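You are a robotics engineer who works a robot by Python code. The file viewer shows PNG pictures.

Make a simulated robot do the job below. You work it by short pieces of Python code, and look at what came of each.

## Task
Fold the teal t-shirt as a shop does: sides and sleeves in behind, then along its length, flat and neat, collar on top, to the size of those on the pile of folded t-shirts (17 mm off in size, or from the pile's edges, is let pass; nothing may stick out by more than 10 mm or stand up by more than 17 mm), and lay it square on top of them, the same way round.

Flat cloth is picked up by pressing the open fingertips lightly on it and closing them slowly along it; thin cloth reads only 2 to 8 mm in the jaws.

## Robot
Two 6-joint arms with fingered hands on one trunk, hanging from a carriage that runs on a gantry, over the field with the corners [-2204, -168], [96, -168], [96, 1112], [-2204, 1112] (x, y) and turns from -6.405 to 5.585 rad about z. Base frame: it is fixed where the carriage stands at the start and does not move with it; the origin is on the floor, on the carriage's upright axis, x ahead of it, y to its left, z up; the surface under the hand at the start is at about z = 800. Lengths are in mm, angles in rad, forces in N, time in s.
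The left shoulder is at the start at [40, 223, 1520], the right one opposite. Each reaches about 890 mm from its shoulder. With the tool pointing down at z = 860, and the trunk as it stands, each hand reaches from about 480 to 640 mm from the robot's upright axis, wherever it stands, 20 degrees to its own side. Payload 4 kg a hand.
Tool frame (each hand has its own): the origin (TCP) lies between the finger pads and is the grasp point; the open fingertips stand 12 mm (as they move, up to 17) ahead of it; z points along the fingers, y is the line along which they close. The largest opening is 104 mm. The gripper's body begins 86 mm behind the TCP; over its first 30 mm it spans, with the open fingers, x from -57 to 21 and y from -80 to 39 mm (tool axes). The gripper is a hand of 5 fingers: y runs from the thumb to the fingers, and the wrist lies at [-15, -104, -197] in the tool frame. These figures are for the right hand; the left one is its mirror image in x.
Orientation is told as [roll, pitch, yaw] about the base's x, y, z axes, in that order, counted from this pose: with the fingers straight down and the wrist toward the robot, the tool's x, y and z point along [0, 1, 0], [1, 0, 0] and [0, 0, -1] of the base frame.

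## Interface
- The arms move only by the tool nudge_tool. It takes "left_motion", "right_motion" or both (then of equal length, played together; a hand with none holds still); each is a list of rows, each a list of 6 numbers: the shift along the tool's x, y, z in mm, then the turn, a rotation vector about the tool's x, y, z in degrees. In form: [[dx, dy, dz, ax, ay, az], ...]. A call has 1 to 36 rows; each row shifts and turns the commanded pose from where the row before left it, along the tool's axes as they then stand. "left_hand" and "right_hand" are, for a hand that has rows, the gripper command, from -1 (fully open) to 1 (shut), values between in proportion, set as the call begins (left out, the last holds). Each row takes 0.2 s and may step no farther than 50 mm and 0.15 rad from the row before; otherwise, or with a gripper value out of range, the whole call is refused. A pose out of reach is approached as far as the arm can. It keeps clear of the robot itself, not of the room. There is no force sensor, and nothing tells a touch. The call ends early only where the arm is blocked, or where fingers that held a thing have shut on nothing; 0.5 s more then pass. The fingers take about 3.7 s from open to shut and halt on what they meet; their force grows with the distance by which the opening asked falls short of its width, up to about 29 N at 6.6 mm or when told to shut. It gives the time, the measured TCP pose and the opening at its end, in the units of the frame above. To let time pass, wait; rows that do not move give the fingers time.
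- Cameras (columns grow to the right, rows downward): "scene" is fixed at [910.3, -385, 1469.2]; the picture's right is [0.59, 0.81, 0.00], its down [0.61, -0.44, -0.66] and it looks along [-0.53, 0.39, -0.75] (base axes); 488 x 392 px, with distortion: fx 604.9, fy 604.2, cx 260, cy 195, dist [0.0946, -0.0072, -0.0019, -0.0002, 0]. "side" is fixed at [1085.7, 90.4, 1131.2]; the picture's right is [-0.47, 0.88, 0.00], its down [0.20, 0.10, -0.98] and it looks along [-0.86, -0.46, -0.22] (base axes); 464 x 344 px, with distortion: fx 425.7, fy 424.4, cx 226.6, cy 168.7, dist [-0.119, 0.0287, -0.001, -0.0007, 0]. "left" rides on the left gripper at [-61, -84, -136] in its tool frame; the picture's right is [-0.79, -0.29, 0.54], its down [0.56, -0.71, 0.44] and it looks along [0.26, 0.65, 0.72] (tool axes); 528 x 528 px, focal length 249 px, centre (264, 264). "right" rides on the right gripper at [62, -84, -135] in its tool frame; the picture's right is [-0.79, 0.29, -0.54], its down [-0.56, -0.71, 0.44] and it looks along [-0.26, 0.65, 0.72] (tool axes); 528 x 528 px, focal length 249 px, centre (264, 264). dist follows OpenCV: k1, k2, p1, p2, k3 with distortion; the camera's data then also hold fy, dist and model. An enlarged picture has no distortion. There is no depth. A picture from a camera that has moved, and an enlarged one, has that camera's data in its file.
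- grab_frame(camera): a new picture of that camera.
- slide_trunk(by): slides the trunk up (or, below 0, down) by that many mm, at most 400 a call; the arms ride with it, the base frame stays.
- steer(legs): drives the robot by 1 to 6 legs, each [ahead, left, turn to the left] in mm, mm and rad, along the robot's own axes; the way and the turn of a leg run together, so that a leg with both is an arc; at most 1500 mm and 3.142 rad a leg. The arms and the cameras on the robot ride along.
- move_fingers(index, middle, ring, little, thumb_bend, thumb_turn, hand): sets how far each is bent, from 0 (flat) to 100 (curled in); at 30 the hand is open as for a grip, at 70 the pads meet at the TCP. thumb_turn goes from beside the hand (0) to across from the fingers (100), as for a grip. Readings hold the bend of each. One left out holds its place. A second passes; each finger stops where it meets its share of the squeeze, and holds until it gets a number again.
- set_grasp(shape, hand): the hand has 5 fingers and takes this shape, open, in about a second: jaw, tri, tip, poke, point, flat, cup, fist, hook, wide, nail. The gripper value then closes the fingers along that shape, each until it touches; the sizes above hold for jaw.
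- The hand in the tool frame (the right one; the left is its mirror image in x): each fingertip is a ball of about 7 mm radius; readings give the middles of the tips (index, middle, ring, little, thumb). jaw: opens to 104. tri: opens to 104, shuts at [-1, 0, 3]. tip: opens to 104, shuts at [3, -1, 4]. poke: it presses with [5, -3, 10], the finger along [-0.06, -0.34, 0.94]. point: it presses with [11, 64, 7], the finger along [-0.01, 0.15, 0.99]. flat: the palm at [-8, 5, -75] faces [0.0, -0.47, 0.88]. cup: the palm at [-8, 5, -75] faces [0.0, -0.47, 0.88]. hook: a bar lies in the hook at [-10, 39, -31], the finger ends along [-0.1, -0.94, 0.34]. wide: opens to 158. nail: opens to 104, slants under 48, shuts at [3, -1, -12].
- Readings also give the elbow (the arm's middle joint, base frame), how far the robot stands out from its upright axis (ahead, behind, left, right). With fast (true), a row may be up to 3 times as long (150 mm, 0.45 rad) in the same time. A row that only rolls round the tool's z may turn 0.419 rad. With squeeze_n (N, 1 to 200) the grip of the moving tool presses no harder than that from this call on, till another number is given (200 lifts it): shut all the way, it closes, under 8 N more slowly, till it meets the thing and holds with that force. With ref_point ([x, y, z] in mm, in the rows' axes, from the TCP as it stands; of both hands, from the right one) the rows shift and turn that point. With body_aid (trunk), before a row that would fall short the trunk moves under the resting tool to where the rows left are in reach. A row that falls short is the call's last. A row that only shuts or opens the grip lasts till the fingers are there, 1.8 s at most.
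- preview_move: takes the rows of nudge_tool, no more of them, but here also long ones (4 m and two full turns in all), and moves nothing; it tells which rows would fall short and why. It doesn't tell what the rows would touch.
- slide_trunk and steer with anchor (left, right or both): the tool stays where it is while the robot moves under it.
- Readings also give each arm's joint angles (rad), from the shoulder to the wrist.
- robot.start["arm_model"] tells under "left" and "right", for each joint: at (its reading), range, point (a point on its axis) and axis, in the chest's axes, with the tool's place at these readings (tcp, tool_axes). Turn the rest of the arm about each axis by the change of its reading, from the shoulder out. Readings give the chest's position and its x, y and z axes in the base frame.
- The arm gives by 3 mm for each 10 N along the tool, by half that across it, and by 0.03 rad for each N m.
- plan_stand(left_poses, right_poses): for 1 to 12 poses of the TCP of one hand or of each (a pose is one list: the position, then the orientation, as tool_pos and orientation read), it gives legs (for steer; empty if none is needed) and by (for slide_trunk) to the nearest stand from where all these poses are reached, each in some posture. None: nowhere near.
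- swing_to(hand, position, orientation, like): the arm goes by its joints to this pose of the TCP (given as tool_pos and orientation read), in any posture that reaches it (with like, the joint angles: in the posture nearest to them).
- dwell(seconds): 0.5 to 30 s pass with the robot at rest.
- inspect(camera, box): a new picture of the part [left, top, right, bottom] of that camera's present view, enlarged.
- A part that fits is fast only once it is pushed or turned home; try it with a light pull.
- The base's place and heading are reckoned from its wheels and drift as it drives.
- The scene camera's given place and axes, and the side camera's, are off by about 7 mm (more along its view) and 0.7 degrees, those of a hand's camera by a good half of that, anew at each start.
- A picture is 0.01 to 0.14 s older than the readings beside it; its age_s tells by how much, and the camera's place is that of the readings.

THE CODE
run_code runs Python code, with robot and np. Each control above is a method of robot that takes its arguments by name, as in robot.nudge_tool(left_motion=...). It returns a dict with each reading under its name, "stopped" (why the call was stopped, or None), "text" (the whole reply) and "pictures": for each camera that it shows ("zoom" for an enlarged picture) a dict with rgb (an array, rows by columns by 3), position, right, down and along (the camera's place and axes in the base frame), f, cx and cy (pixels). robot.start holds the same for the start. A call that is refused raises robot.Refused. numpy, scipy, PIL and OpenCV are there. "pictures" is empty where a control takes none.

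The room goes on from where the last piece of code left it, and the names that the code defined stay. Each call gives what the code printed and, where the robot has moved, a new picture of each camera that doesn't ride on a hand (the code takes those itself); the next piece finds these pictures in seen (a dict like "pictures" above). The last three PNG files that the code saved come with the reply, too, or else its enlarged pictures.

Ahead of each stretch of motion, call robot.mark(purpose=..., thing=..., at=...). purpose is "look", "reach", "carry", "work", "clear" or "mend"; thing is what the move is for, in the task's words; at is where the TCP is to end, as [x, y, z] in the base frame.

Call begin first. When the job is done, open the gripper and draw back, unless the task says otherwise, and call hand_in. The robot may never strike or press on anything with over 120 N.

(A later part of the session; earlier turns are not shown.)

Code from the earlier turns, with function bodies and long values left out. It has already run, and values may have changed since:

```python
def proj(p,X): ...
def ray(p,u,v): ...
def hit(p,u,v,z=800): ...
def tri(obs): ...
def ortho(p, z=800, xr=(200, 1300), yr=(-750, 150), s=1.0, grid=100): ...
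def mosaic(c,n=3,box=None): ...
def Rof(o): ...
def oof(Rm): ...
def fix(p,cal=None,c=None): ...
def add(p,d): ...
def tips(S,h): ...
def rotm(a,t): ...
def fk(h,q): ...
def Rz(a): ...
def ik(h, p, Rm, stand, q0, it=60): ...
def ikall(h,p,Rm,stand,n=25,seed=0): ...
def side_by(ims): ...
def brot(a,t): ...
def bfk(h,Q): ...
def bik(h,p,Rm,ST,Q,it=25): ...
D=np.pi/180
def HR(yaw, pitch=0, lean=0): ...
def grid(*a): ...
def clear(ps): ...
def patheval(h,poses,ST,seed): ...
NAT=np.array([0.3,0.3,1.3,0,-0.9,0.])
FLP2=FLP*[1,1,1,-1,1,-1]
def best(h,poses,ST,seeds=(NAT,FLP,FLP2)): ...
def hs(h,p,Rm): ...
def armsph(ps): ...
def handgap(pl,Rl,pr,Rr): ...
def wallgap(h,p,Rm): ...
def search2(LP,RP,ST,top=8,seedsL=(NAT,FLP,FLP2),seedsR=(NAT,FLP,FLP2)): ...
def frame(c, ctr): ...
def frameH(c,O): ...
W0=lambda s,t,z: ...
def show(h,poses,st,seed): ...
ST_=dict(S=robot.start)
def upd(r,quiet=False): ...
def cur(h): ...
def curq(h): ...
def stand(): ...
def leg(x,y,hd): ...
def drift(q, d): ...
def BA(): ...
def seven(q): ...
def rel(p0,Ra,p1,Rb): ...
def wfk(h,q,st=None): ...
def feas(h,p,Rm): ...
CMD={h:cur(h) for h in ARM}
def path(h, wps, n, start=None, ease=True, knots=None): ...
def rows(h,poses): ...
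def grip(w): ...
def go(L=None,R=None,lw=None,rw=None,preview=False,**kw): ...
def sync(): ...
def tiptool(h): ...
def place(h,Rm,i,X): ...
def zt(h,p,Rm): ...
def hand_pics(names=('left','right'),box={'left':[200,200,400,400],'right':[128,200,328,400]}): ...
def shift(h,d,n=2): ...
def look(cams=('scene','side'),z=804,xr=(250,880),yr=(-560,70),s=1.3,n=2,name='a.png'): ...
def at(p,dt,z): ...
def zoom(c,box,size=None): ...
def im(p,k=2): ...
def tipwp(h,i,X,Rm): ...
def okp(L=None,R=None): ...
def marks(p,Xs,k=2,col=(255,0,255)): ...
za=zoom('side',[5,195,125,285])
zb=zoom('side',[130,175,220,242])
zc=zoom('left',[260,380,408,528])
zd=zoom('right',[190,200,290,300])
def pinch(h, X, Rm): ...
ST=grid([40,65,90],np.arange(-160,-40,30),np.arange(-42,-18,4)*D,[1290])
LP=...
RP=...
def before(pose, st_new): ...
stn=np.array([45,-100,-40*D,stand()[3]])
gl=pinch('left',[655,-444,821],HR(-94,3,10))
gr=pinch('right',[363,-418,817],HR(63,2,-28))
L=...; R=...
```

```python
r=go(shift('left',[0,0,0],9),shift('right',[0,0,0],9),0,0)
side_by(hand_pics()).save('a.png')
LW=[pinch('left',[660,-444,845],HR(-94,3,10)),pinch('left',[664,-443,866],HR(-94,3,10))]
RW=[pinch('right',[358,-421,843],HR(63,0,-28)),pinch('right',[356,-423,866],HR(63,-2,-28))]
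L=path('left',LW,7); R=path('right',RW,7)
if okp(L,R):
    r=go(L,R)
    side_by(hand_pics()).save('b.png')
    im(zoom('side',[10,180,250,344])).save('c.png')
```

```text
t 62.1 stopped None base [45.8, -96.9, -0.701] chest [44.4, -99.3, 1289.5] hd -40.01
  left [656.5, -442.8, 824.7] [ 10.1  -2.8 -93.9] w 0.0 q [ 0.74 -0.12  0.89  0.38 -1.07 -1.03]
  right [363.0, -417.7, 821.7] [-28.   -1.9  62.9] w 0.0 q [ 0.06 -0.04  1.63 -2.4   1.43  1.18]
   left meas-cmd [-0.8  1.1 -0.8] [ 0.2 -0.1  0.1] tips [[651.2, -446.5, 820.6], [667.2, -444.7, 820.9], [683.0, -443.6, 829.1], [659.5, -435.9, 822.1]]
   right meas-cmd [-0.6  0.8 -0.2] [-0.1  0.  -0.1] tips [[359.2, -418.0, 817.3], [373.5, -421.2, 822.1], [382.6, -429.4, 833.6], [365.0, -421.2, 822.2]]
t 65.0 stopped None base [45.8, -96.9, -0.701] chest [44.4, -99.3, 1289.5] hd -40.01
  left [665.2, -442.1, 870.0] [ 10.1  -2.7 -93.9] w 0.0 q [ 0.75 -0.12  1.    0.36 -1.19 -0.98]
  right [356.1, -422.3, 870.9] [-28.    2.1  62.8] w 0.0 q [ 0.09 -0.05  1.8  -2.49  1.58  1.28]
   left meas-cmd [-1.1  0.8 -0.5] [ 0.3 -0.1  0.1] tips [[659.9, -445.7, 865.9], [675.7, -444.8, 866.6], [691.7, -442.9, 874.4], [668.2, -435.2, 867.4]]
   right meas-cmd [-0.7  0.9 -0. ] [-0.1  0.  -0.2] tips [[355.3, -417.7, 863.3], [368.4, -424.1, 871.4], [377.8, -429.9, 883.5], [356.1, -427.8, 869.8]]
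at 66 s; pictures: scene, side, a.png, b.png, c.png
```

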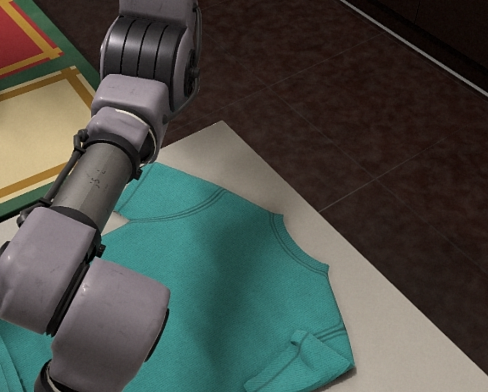

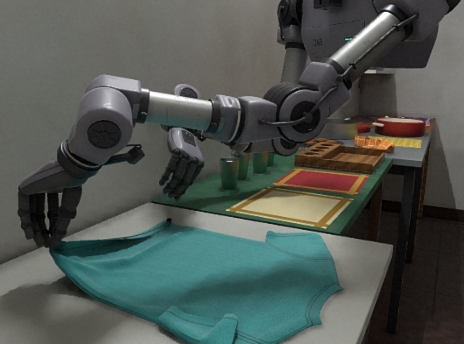

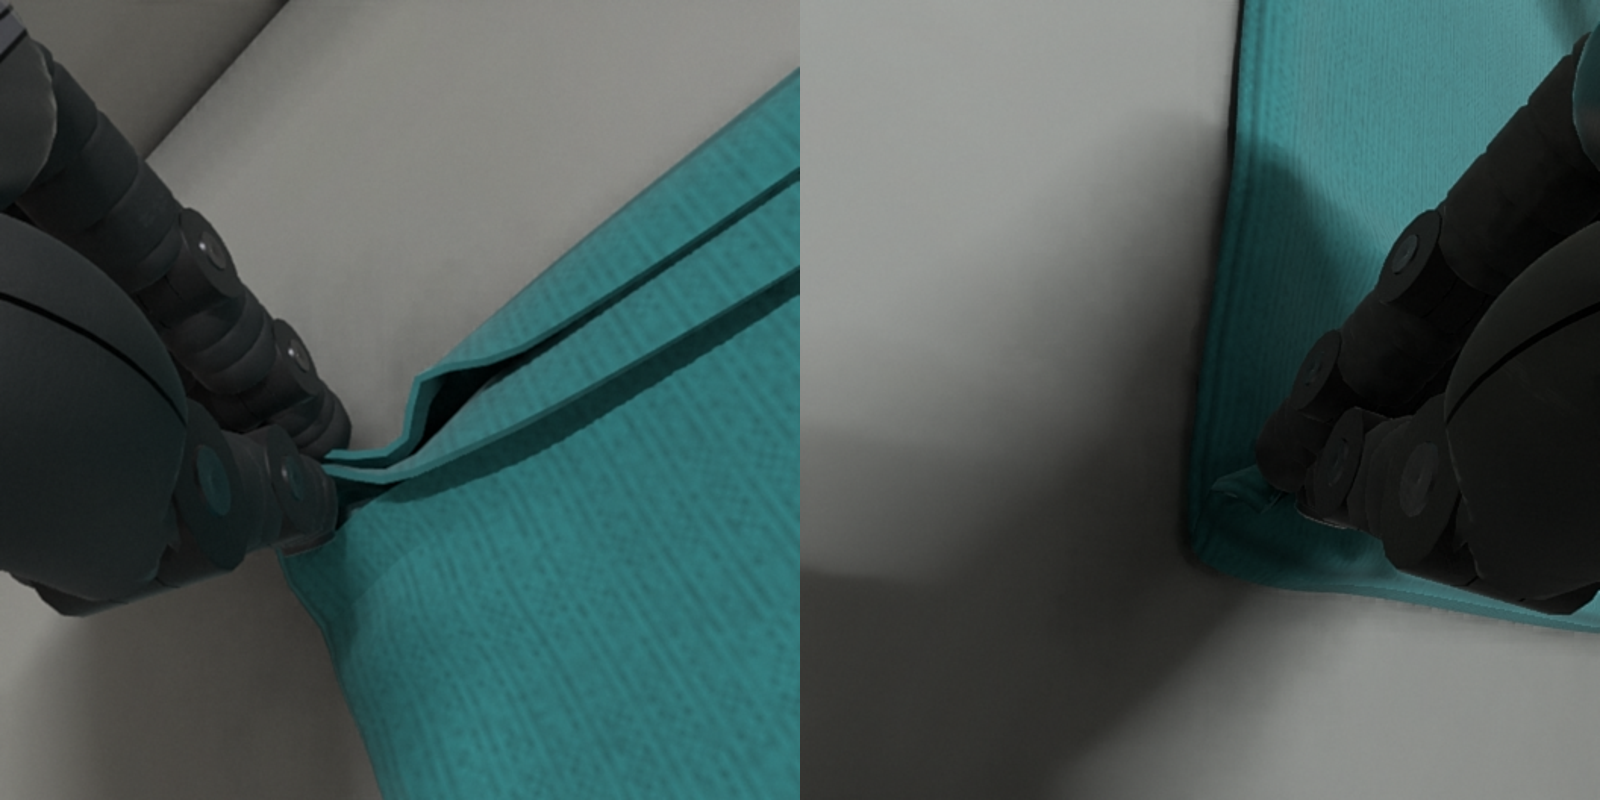

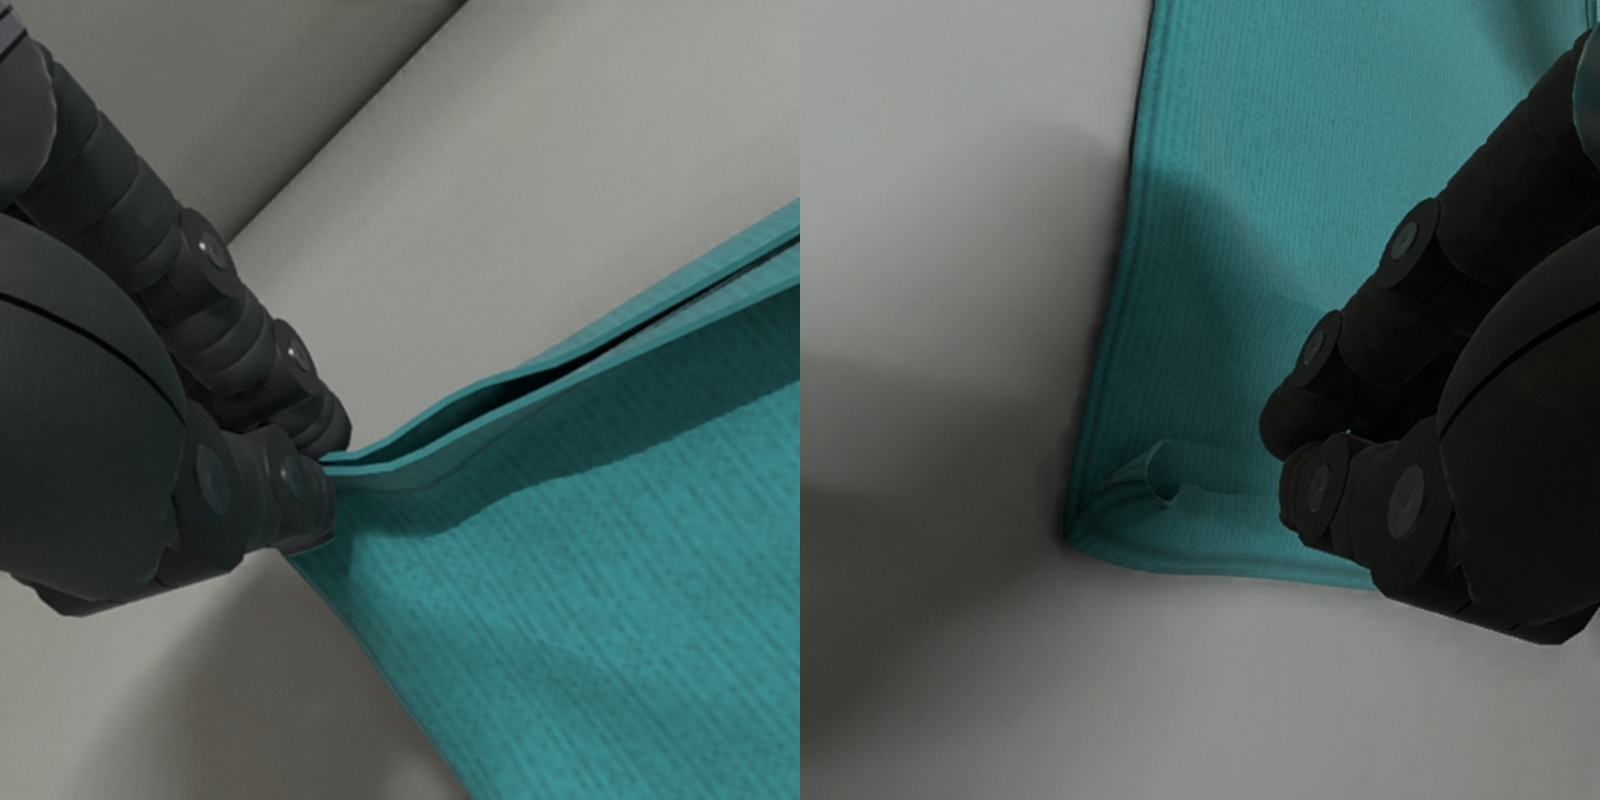

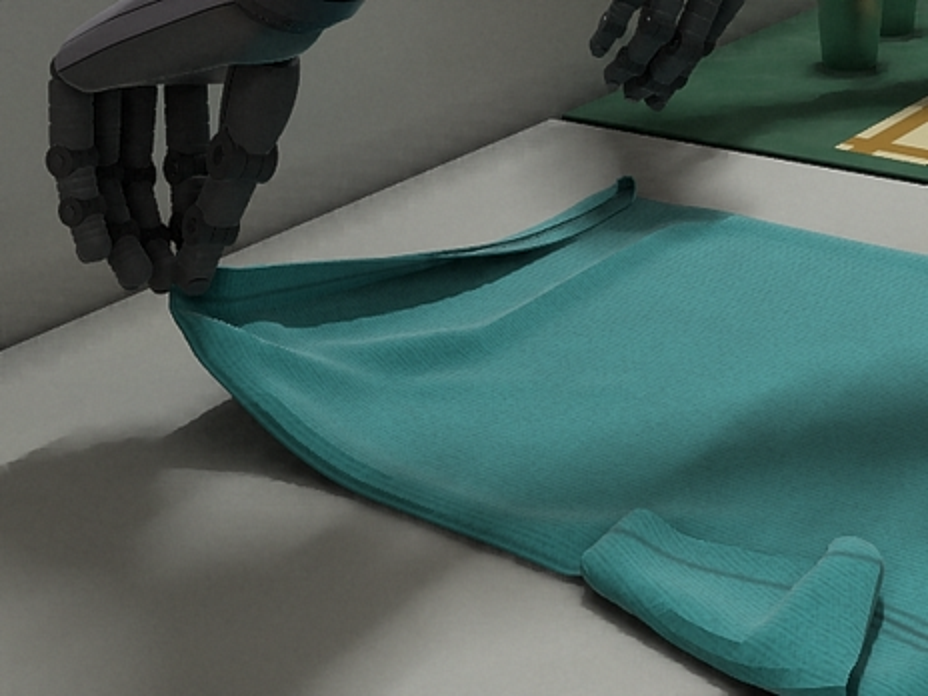

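```python
zb=zoom('side',[135,195,195,240]); zd=zoom('right',[180,290,260,370])
T=np.r_[tips(ST_['S'],'left'),tips(ST_['S'],'right')]
side_by([marks(zb,T),marks(zd,T,1.5)]).save('a.png')
side_by([ortho(fix(zd),z,(320,420),(-460,-370),8,10) for z in (805,818)]).save('b.png')
print(ST_['S']['right_fingertips'])
```

```text
[[6.0, 4.0, 5.3], [-10.7, 4.0, 5.0], [-26.1, 2.7, -0.5], [-44.3, 5.1, -12.5], [-1.6, -4.9, 2.3]]
at 68 s; pictures: a.png, b.png
```

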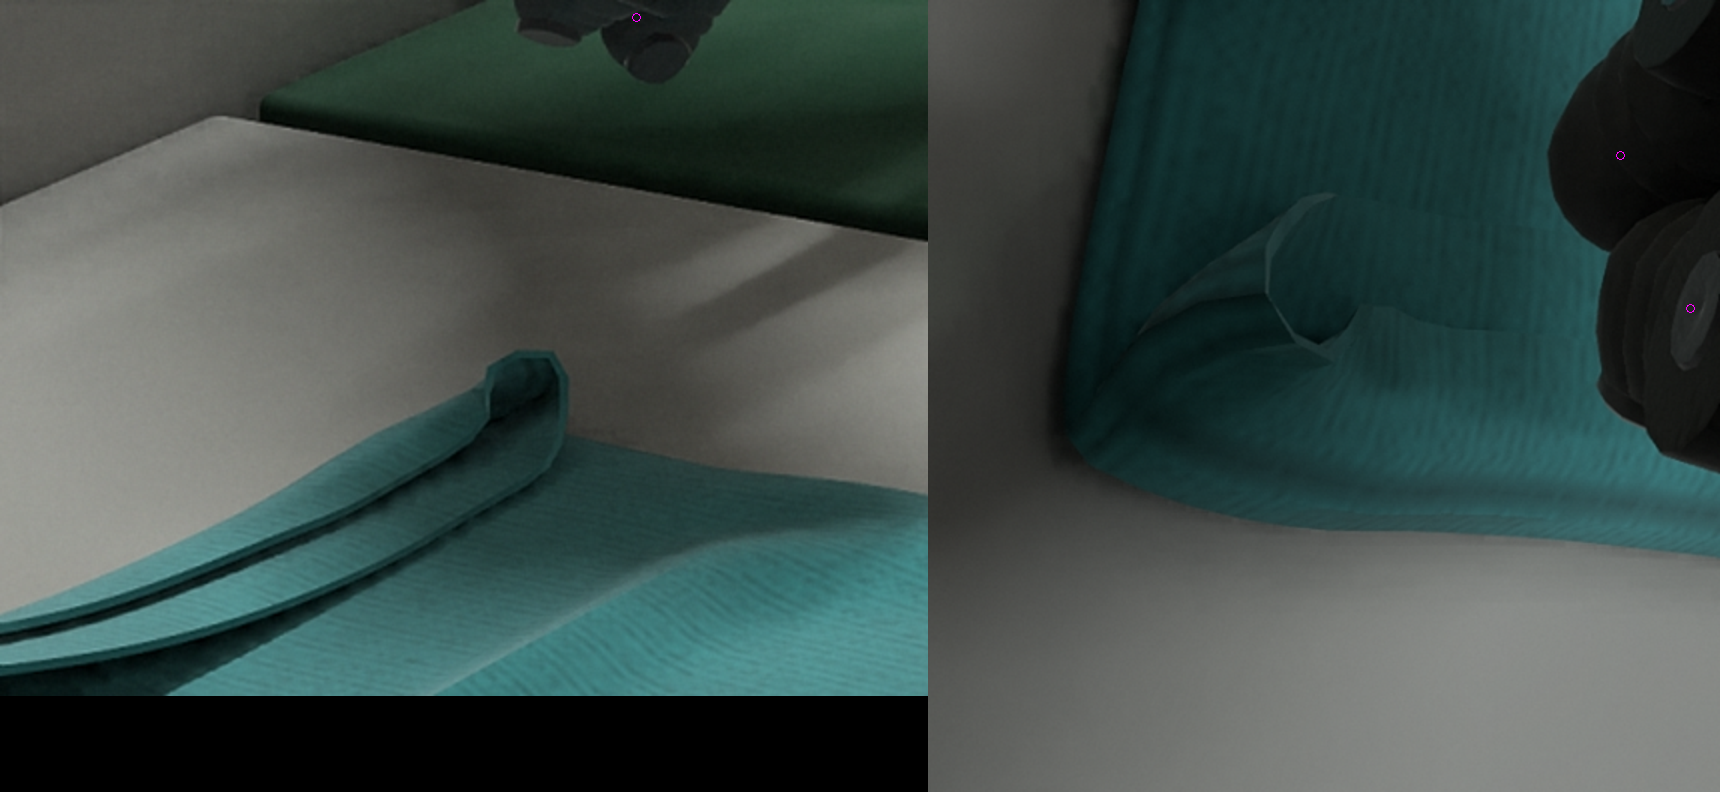

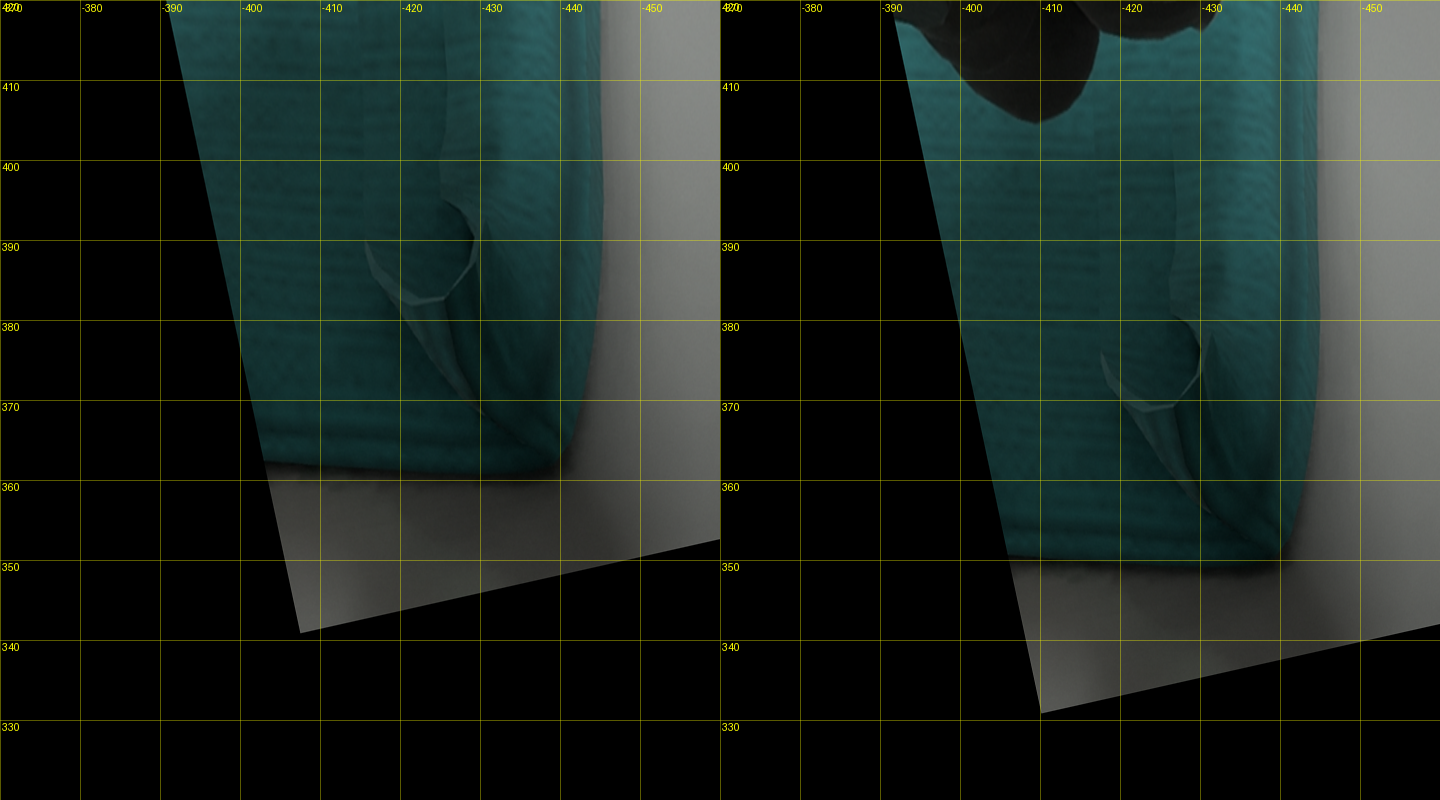

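```python
gr=pinch('right',[386,-433,814.5],HR(62,3,-28))
print(wallgap('right',*gr))
R=path('right',[(gr[0]+[0,0,30],gr[1]),(gr[0]+[0,0,14],gr[1]),gr],13,knots=[0,.55,.78,1])
robot.mark(purpose='mend',thing='turned-over hem of the teal t-shirt',at=gr[0].tolist())
if okp(None,R):
    r=go(None,R,rw=42)
    zb=zoom('side',[125,180,205,240]); side_by([im(zb)]+hand_pics(('right',))).save('a.png')
```

```text
23.547588135869432
t 70.6 stopped None base [45.8, -96.9, -0.701] chest [44.4, -99.3, 1289.5] hd -40.01
  left [665.7, -441.9, 869.8] [ 10.1  -2.8 -93.9] w 0.0 q [ 0.75 -0.12  1.    0.36 -1.19 -0.98]
  right [386.0, -432.8, 818.8] [-28.1  -3.   62.2] w 41.6 q [ 0.13 -0.04  1.52 -2.39  1.4   1.17]
   right meas-cmd [-0.6  0.8 -0.6] [-0.1 -0.1  0.2] tips [[394.9, -405.4, 813.0], [408.3, -413.2, 821.4], [421.0, -420.2, 833.6], [373.7, -459.1, 814.1]]
at 71 s; pictures: scene, side, a.png
```

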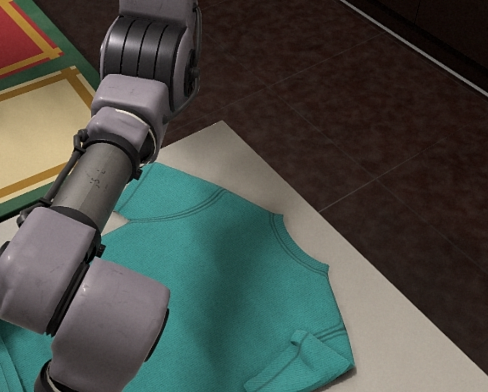

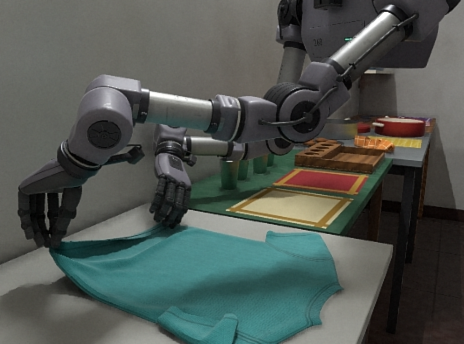

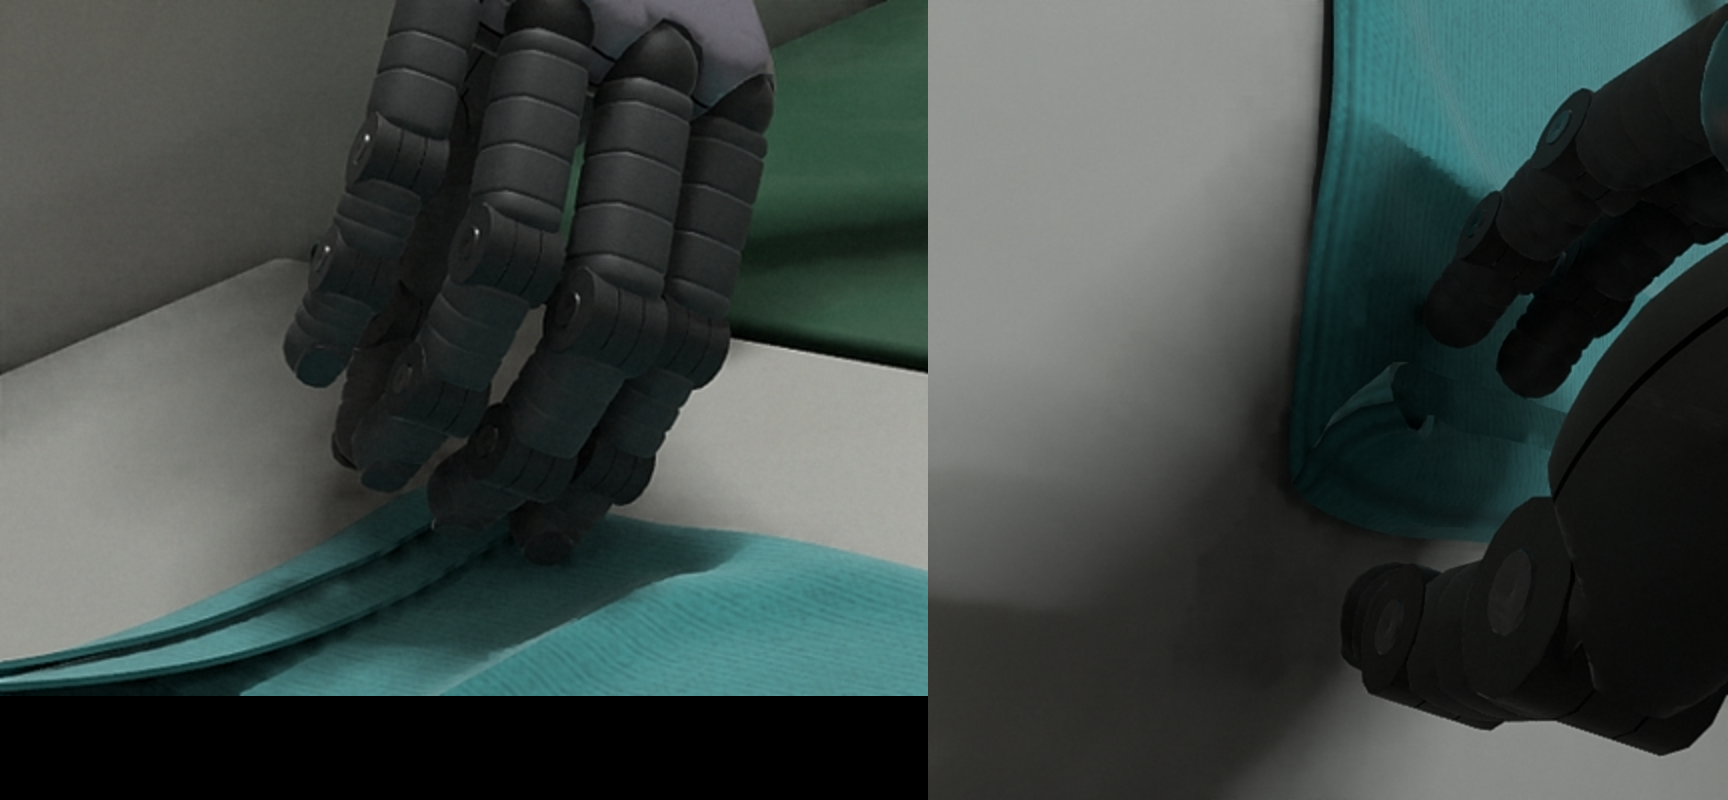

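```python
r=go(None,path('right',[(CMD['right'][0]+[0,0,-1.5],CMD['right'][1]),(CMD['right'][0]+[0,0,-1.5],CMD['right'][1])],8,knots=[0,.15,1]),rw=0)
zb=zoom('side',[125,180,205,240]); side_by([im(zb)]+hand_pics(('right',))).save('a.png')
```

```text
t 72.7 stopped None base [45.8, -96.9, -0.701] chest [44.4, -99.3, 1289.5] hd -40.01
  left [665.7, -441.9, 869.8] [ 10.1  -2.8 -93.9] w 0.0 q [ 0.75 -0.12  1.    0.36 -1.19 -0.98]
  right [386.1, -433.0, 818.2] [-28.2  -3.   62.2] w 0.0 q [ 0.13 -0.04  1.52 -2.39  1.39  1.17]
   right meas-cmd [-0.5  0.6  0.3] [-0.1 -0.2  0.2] tips [[385.1, -427.1, 812.2], [396.5, -436.9, 818.7], [406.7, -443.8, 829.7], [384.7, -441.7, 814.9]]
at 73 s; pictures: scene, side, a.png
```

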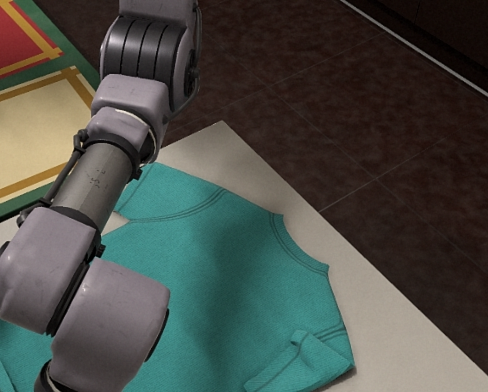

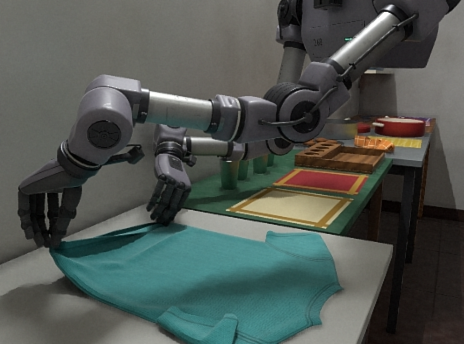

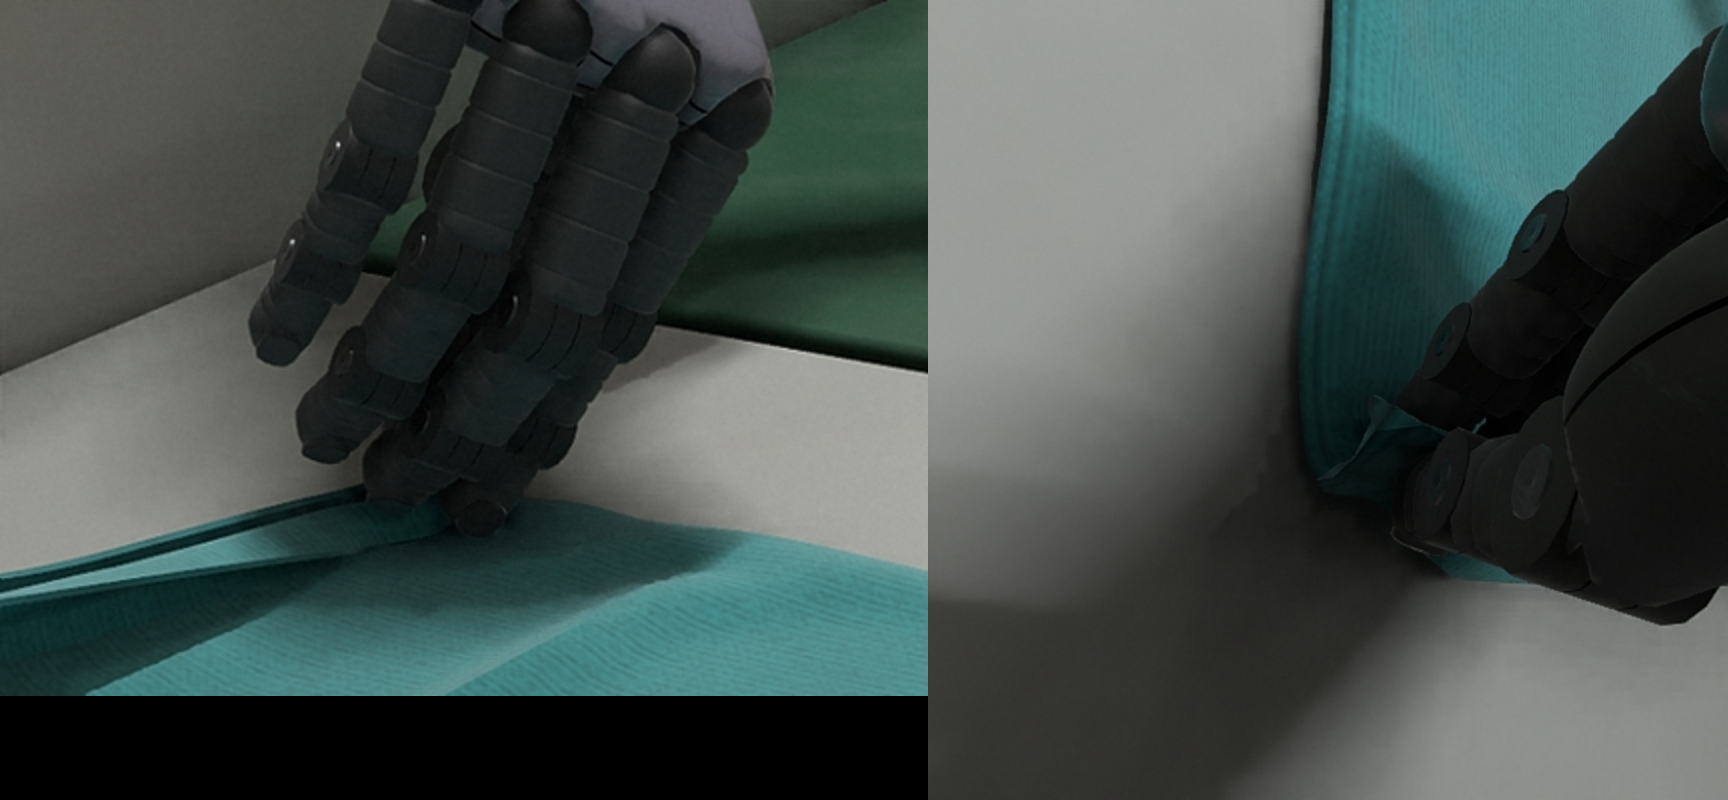

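```python
R=path('right',[pinch('right',[378,-430,840],HR(62,0,-28)),pinch('right',[371,-426,866],HR(63,-3,-28))],6)
if okp(None,R):
    r=go(None,R)
    side_by(hand_pics()).save('b.png')
    im(zoom('side',[10,180,250,344])).save('c.png')
```

```text
t 75.4 stopped None base [45.8, -96.9, -0.701] chest [44.4, -99.3, 1289.5] hd -40.01
  left [665.8, -441.9, 869.9] [ 10.1  -2.8 -93.9] w 0.0 q [ 0.75 -0.12  1.    0.36 -1.19 -0.98]
  right [371.5, -425.2, 870.2] [-27.9   2.9  62.9] w 0.0 q [ 0.12 -0.08  1.76 -2.53  1.58  1.27]
   right meas-cmd [-0.3  0.9 -0.7] [ 0.1  0.1 -0.1] tips [[370.1, -419.9, 863.7], [380.6, -431.4, 871.4], [392.8, -434.8, 881.5], [373.5, -426.4, 870.4]]
at 76 s; pictures: scene, side, b.png, c.png
```

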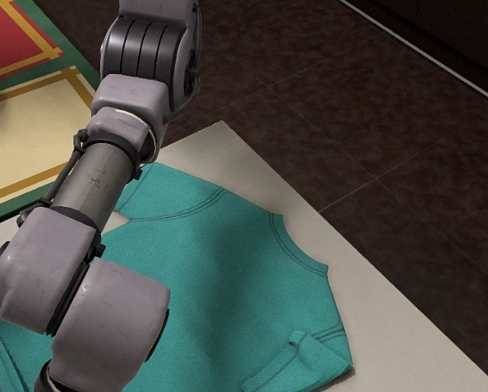

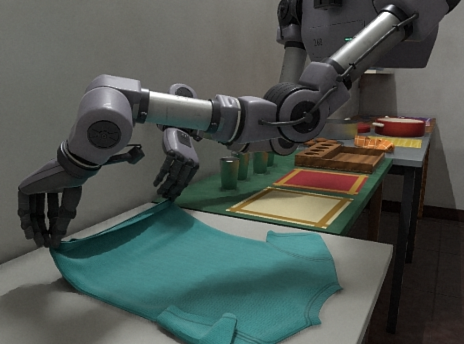

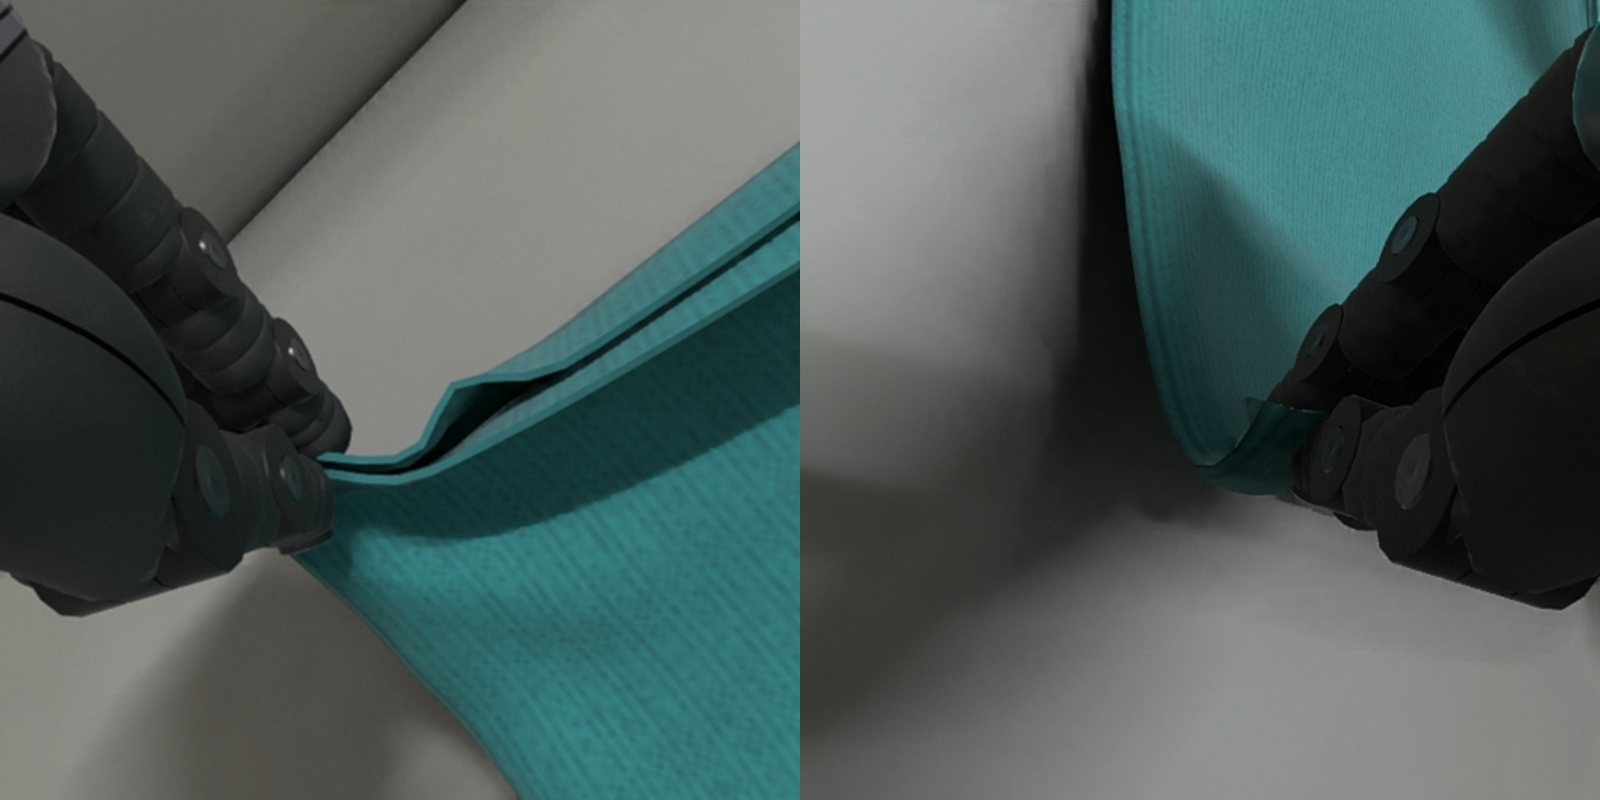

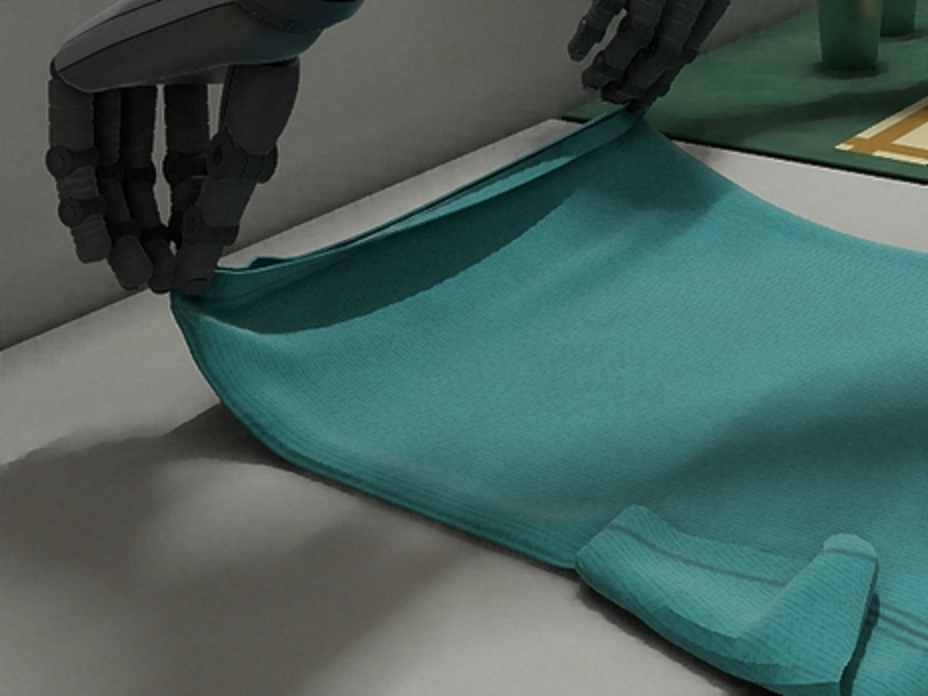

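```python
LW=[pinch('left',[667,-448,860],HR(-94,0,10))]
RW=[pinch('right',[365,-428,860],HR(64,0,-28))]
L=path('left',LW,4); R=path('right',RW,4)
if okp(L,R):
    r=go(L,R)
    side_by(hand_pics()).save('b.png')
    im(zoom('side',[10,180,250,344])).save('c.png')
```

```text
t 77.0 stopped None base [45.8, -96.9, -0.701] chest [44.5, -99.3, 1289.5] hd -40.01
  left [668.3, -446.8, 863.8] [  9.9   0.  -93.8] w 0.0 q [ 0.81 -0.13  0.89  0.32 -1.17 -0.97]
  right [365.6, -427.2, 864.6] [-28.   -0.2  63.9] w 0.0 q [ 0.12 -0.03  1.72 -2.43  1.55  1.25]
   left meas-cmd [-1.   1.4 -0.7] [0.  0.1 0.2] tips [[663.3, -449.9, 859.5], [678.8, -449.3, 860.3], [694.8, -447.8, 868.1], [670.6, -439.1, 861.6]]
   right meas-cmd [-0.1  1.1 -0.3] [ 0.2 -0.1 -0.1] tips [[364.2, -421.6, 858.4], [374.8, -433.3, 865.8], [386.8, -437.0, 876.0], [367.6, -428.4, 864.8]]
at 77 s; pictures: scene, side, b.png, c.png
```

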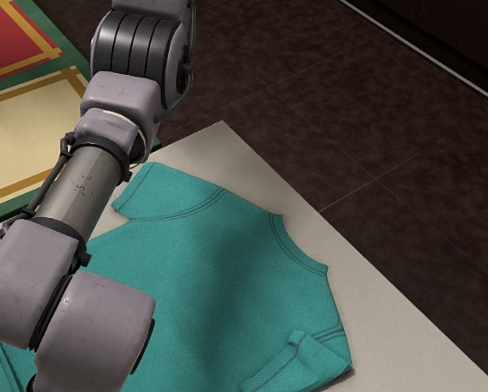

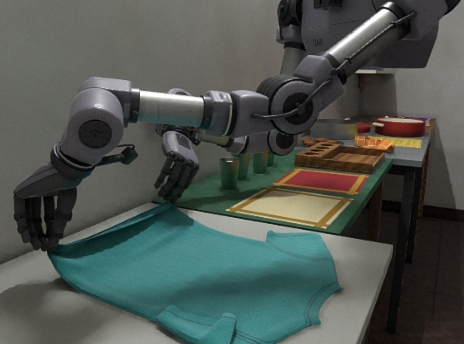

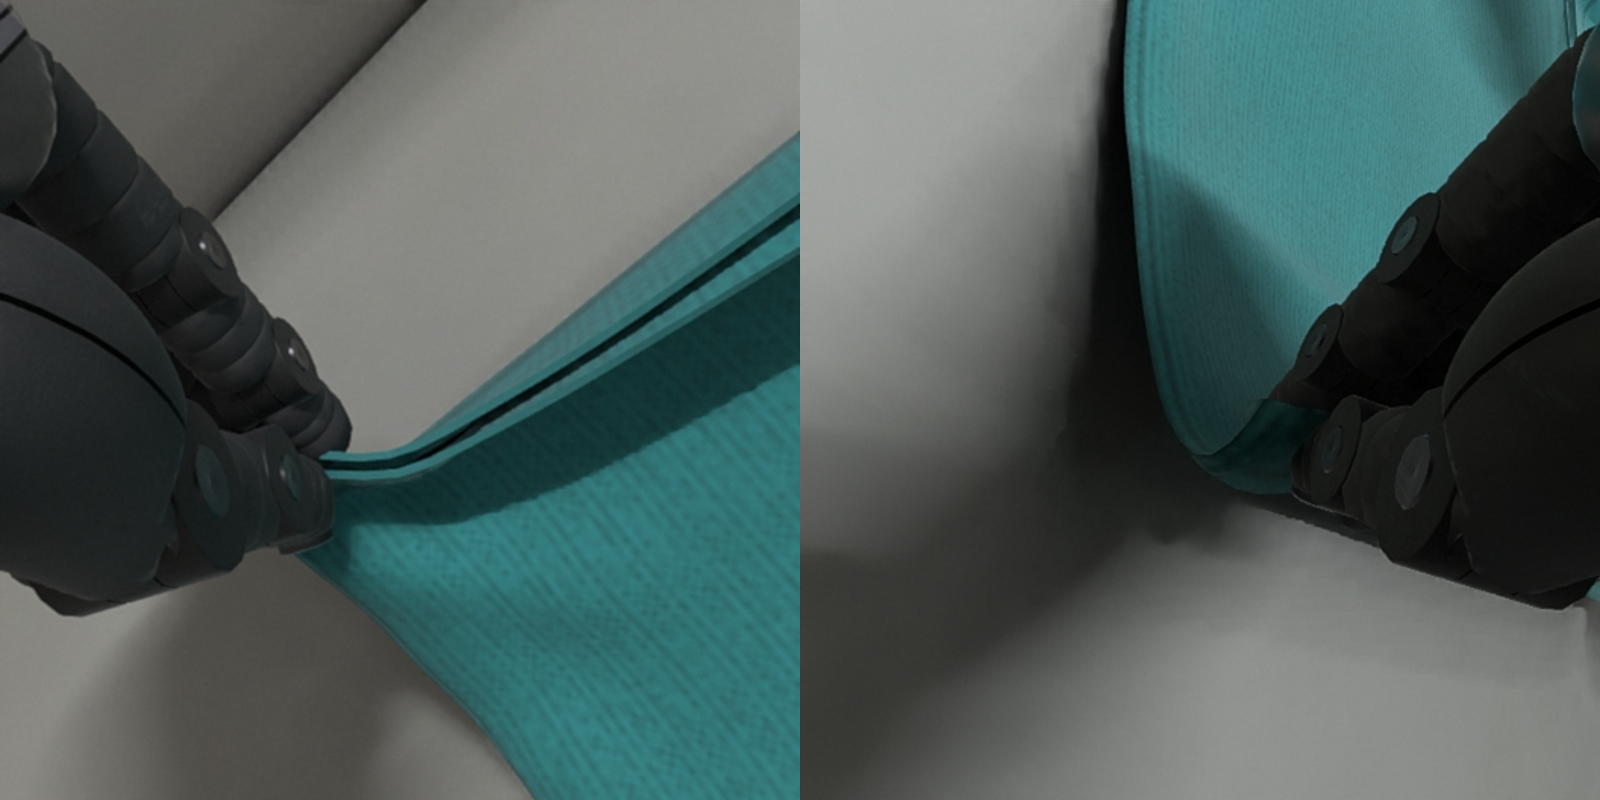

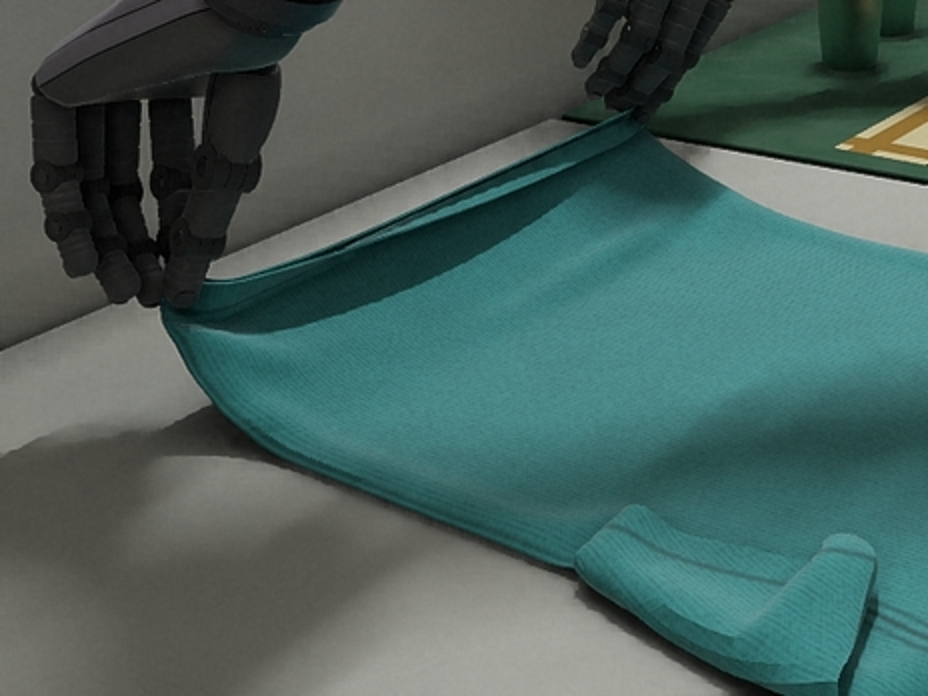

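```python
LW=[pinch('left',[665,-462,836],HR(-94,-5,12)),pinch('left',[664,-471,814],HR(-94,-9,13))]
RW=[pinch('right',[364,-436,836],HR(63,0,-28)),pinch('right',[363,-443,816],HR(61,1,-28))]
show('left',LW,stand(),curq('left')); print([round(wallgap('right',*w)) for w in RW])
L=path('left',LW,7); R=path('right',RW,7)
if okp(L,R):
    r=go(L,R)
    side_by(hand_pics()).save('b.png')
    im(zoom('side',[10,180,250,344])).save('c.png')
```

```text
l [ 667. -463.  841.] q [ 0.91 -0.17  0.62  0.21 -1.03 -0.97] err 0.0 marg 0.08 sv 43 cl 106
  l [ 666. -472.  819.] q [ 1.22 -0.19  0.03  0.21 -0.66 -0.99] err 7.0 marg 0.00 sv 19 cl 82
[27, 21]
left hand would fall short: row 7 (row 7: the arm is stretched; short by 7.0 mm and 0.017 rad; the last pose is in reach with the trunk moved by -50.0 mm; with body_aid the robot looks for a place from which the rows are in reach)
left fingertips at the last pose, as now bent (base frame): [[660.0, -473.0, 812.0], [676.0, -473.0, 815.0], [690.0, -473.0, 824.0], [704.0, -478.0, 839.0], [668.0, -464.0, 817.0]]
right fingertips at the last pose, as now bent (base frame): [[363.0, -437.0, 813.0], [372.0, -448.0, 822.0], [384.0, -454.0, 832.0], [391.0, -457.0, 852.0], [365.0, -443.0, 820.0]]
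at 77 s; pictures: scene, side
```

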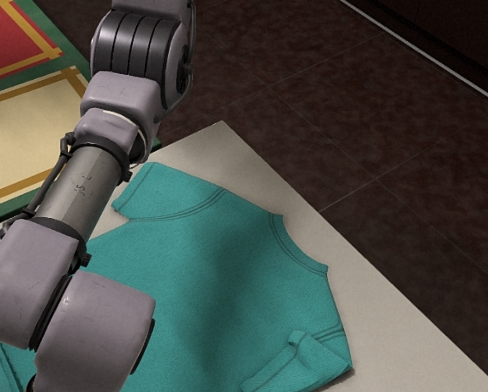

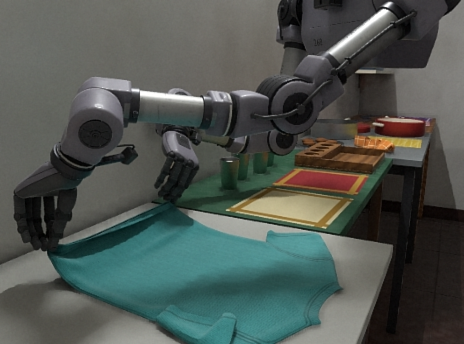

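```python
LW=[pinch('left',[665,-462,836],HR(-94,0,12)),pinch('left',[664,-471,814],HR(-94,0,14))]
L=path('left',LW,7); R=path('right',RW,7)
if okp(L,R):
    r=go(L,R)
    side_by(hand_pics()).save('b.png')
    im(zoom('side',[10,180,250,344])).save('c.png')
```

```text
t 79.0 stopped None base [45.8, -96.9, -0.701] chest [44.4, -99.3, 1289.5] hd -40.01
  left [664.5, -470.7, 818.2] [ 13.9  -0.2 -94.1] w 0.0 q [ 0.86 -0.16  0.62  0.29 -0.91 -1.04]
  right [363.4, -443.0, 820.5] [-27.9  -0.9  61.1] w 0.0 q [ 0.1   0.    1.6  -2.39  1.41  1.2 ]
   left meas-cmd [-1.4  0.4 -0.4] [-0.2  0.1 -0.1] tips [[659.3, -474.9, 812.4], [675.2, -473.3, 815.4], [690.7, -471.7, 824.4], [667.4, -465.7, 816.1]]
   right meas-cmd [-0.2  0.4 -0.4] [-0.   0.1  0.1] tips [[362.3, -437.3, 814.3], [372.3, -449.5, 821.6], [384.0, -453.9, 831.8], [365.4, -444.3, 820.7]]
at 79 s; pictures: scene, side, b.png, c.png
```

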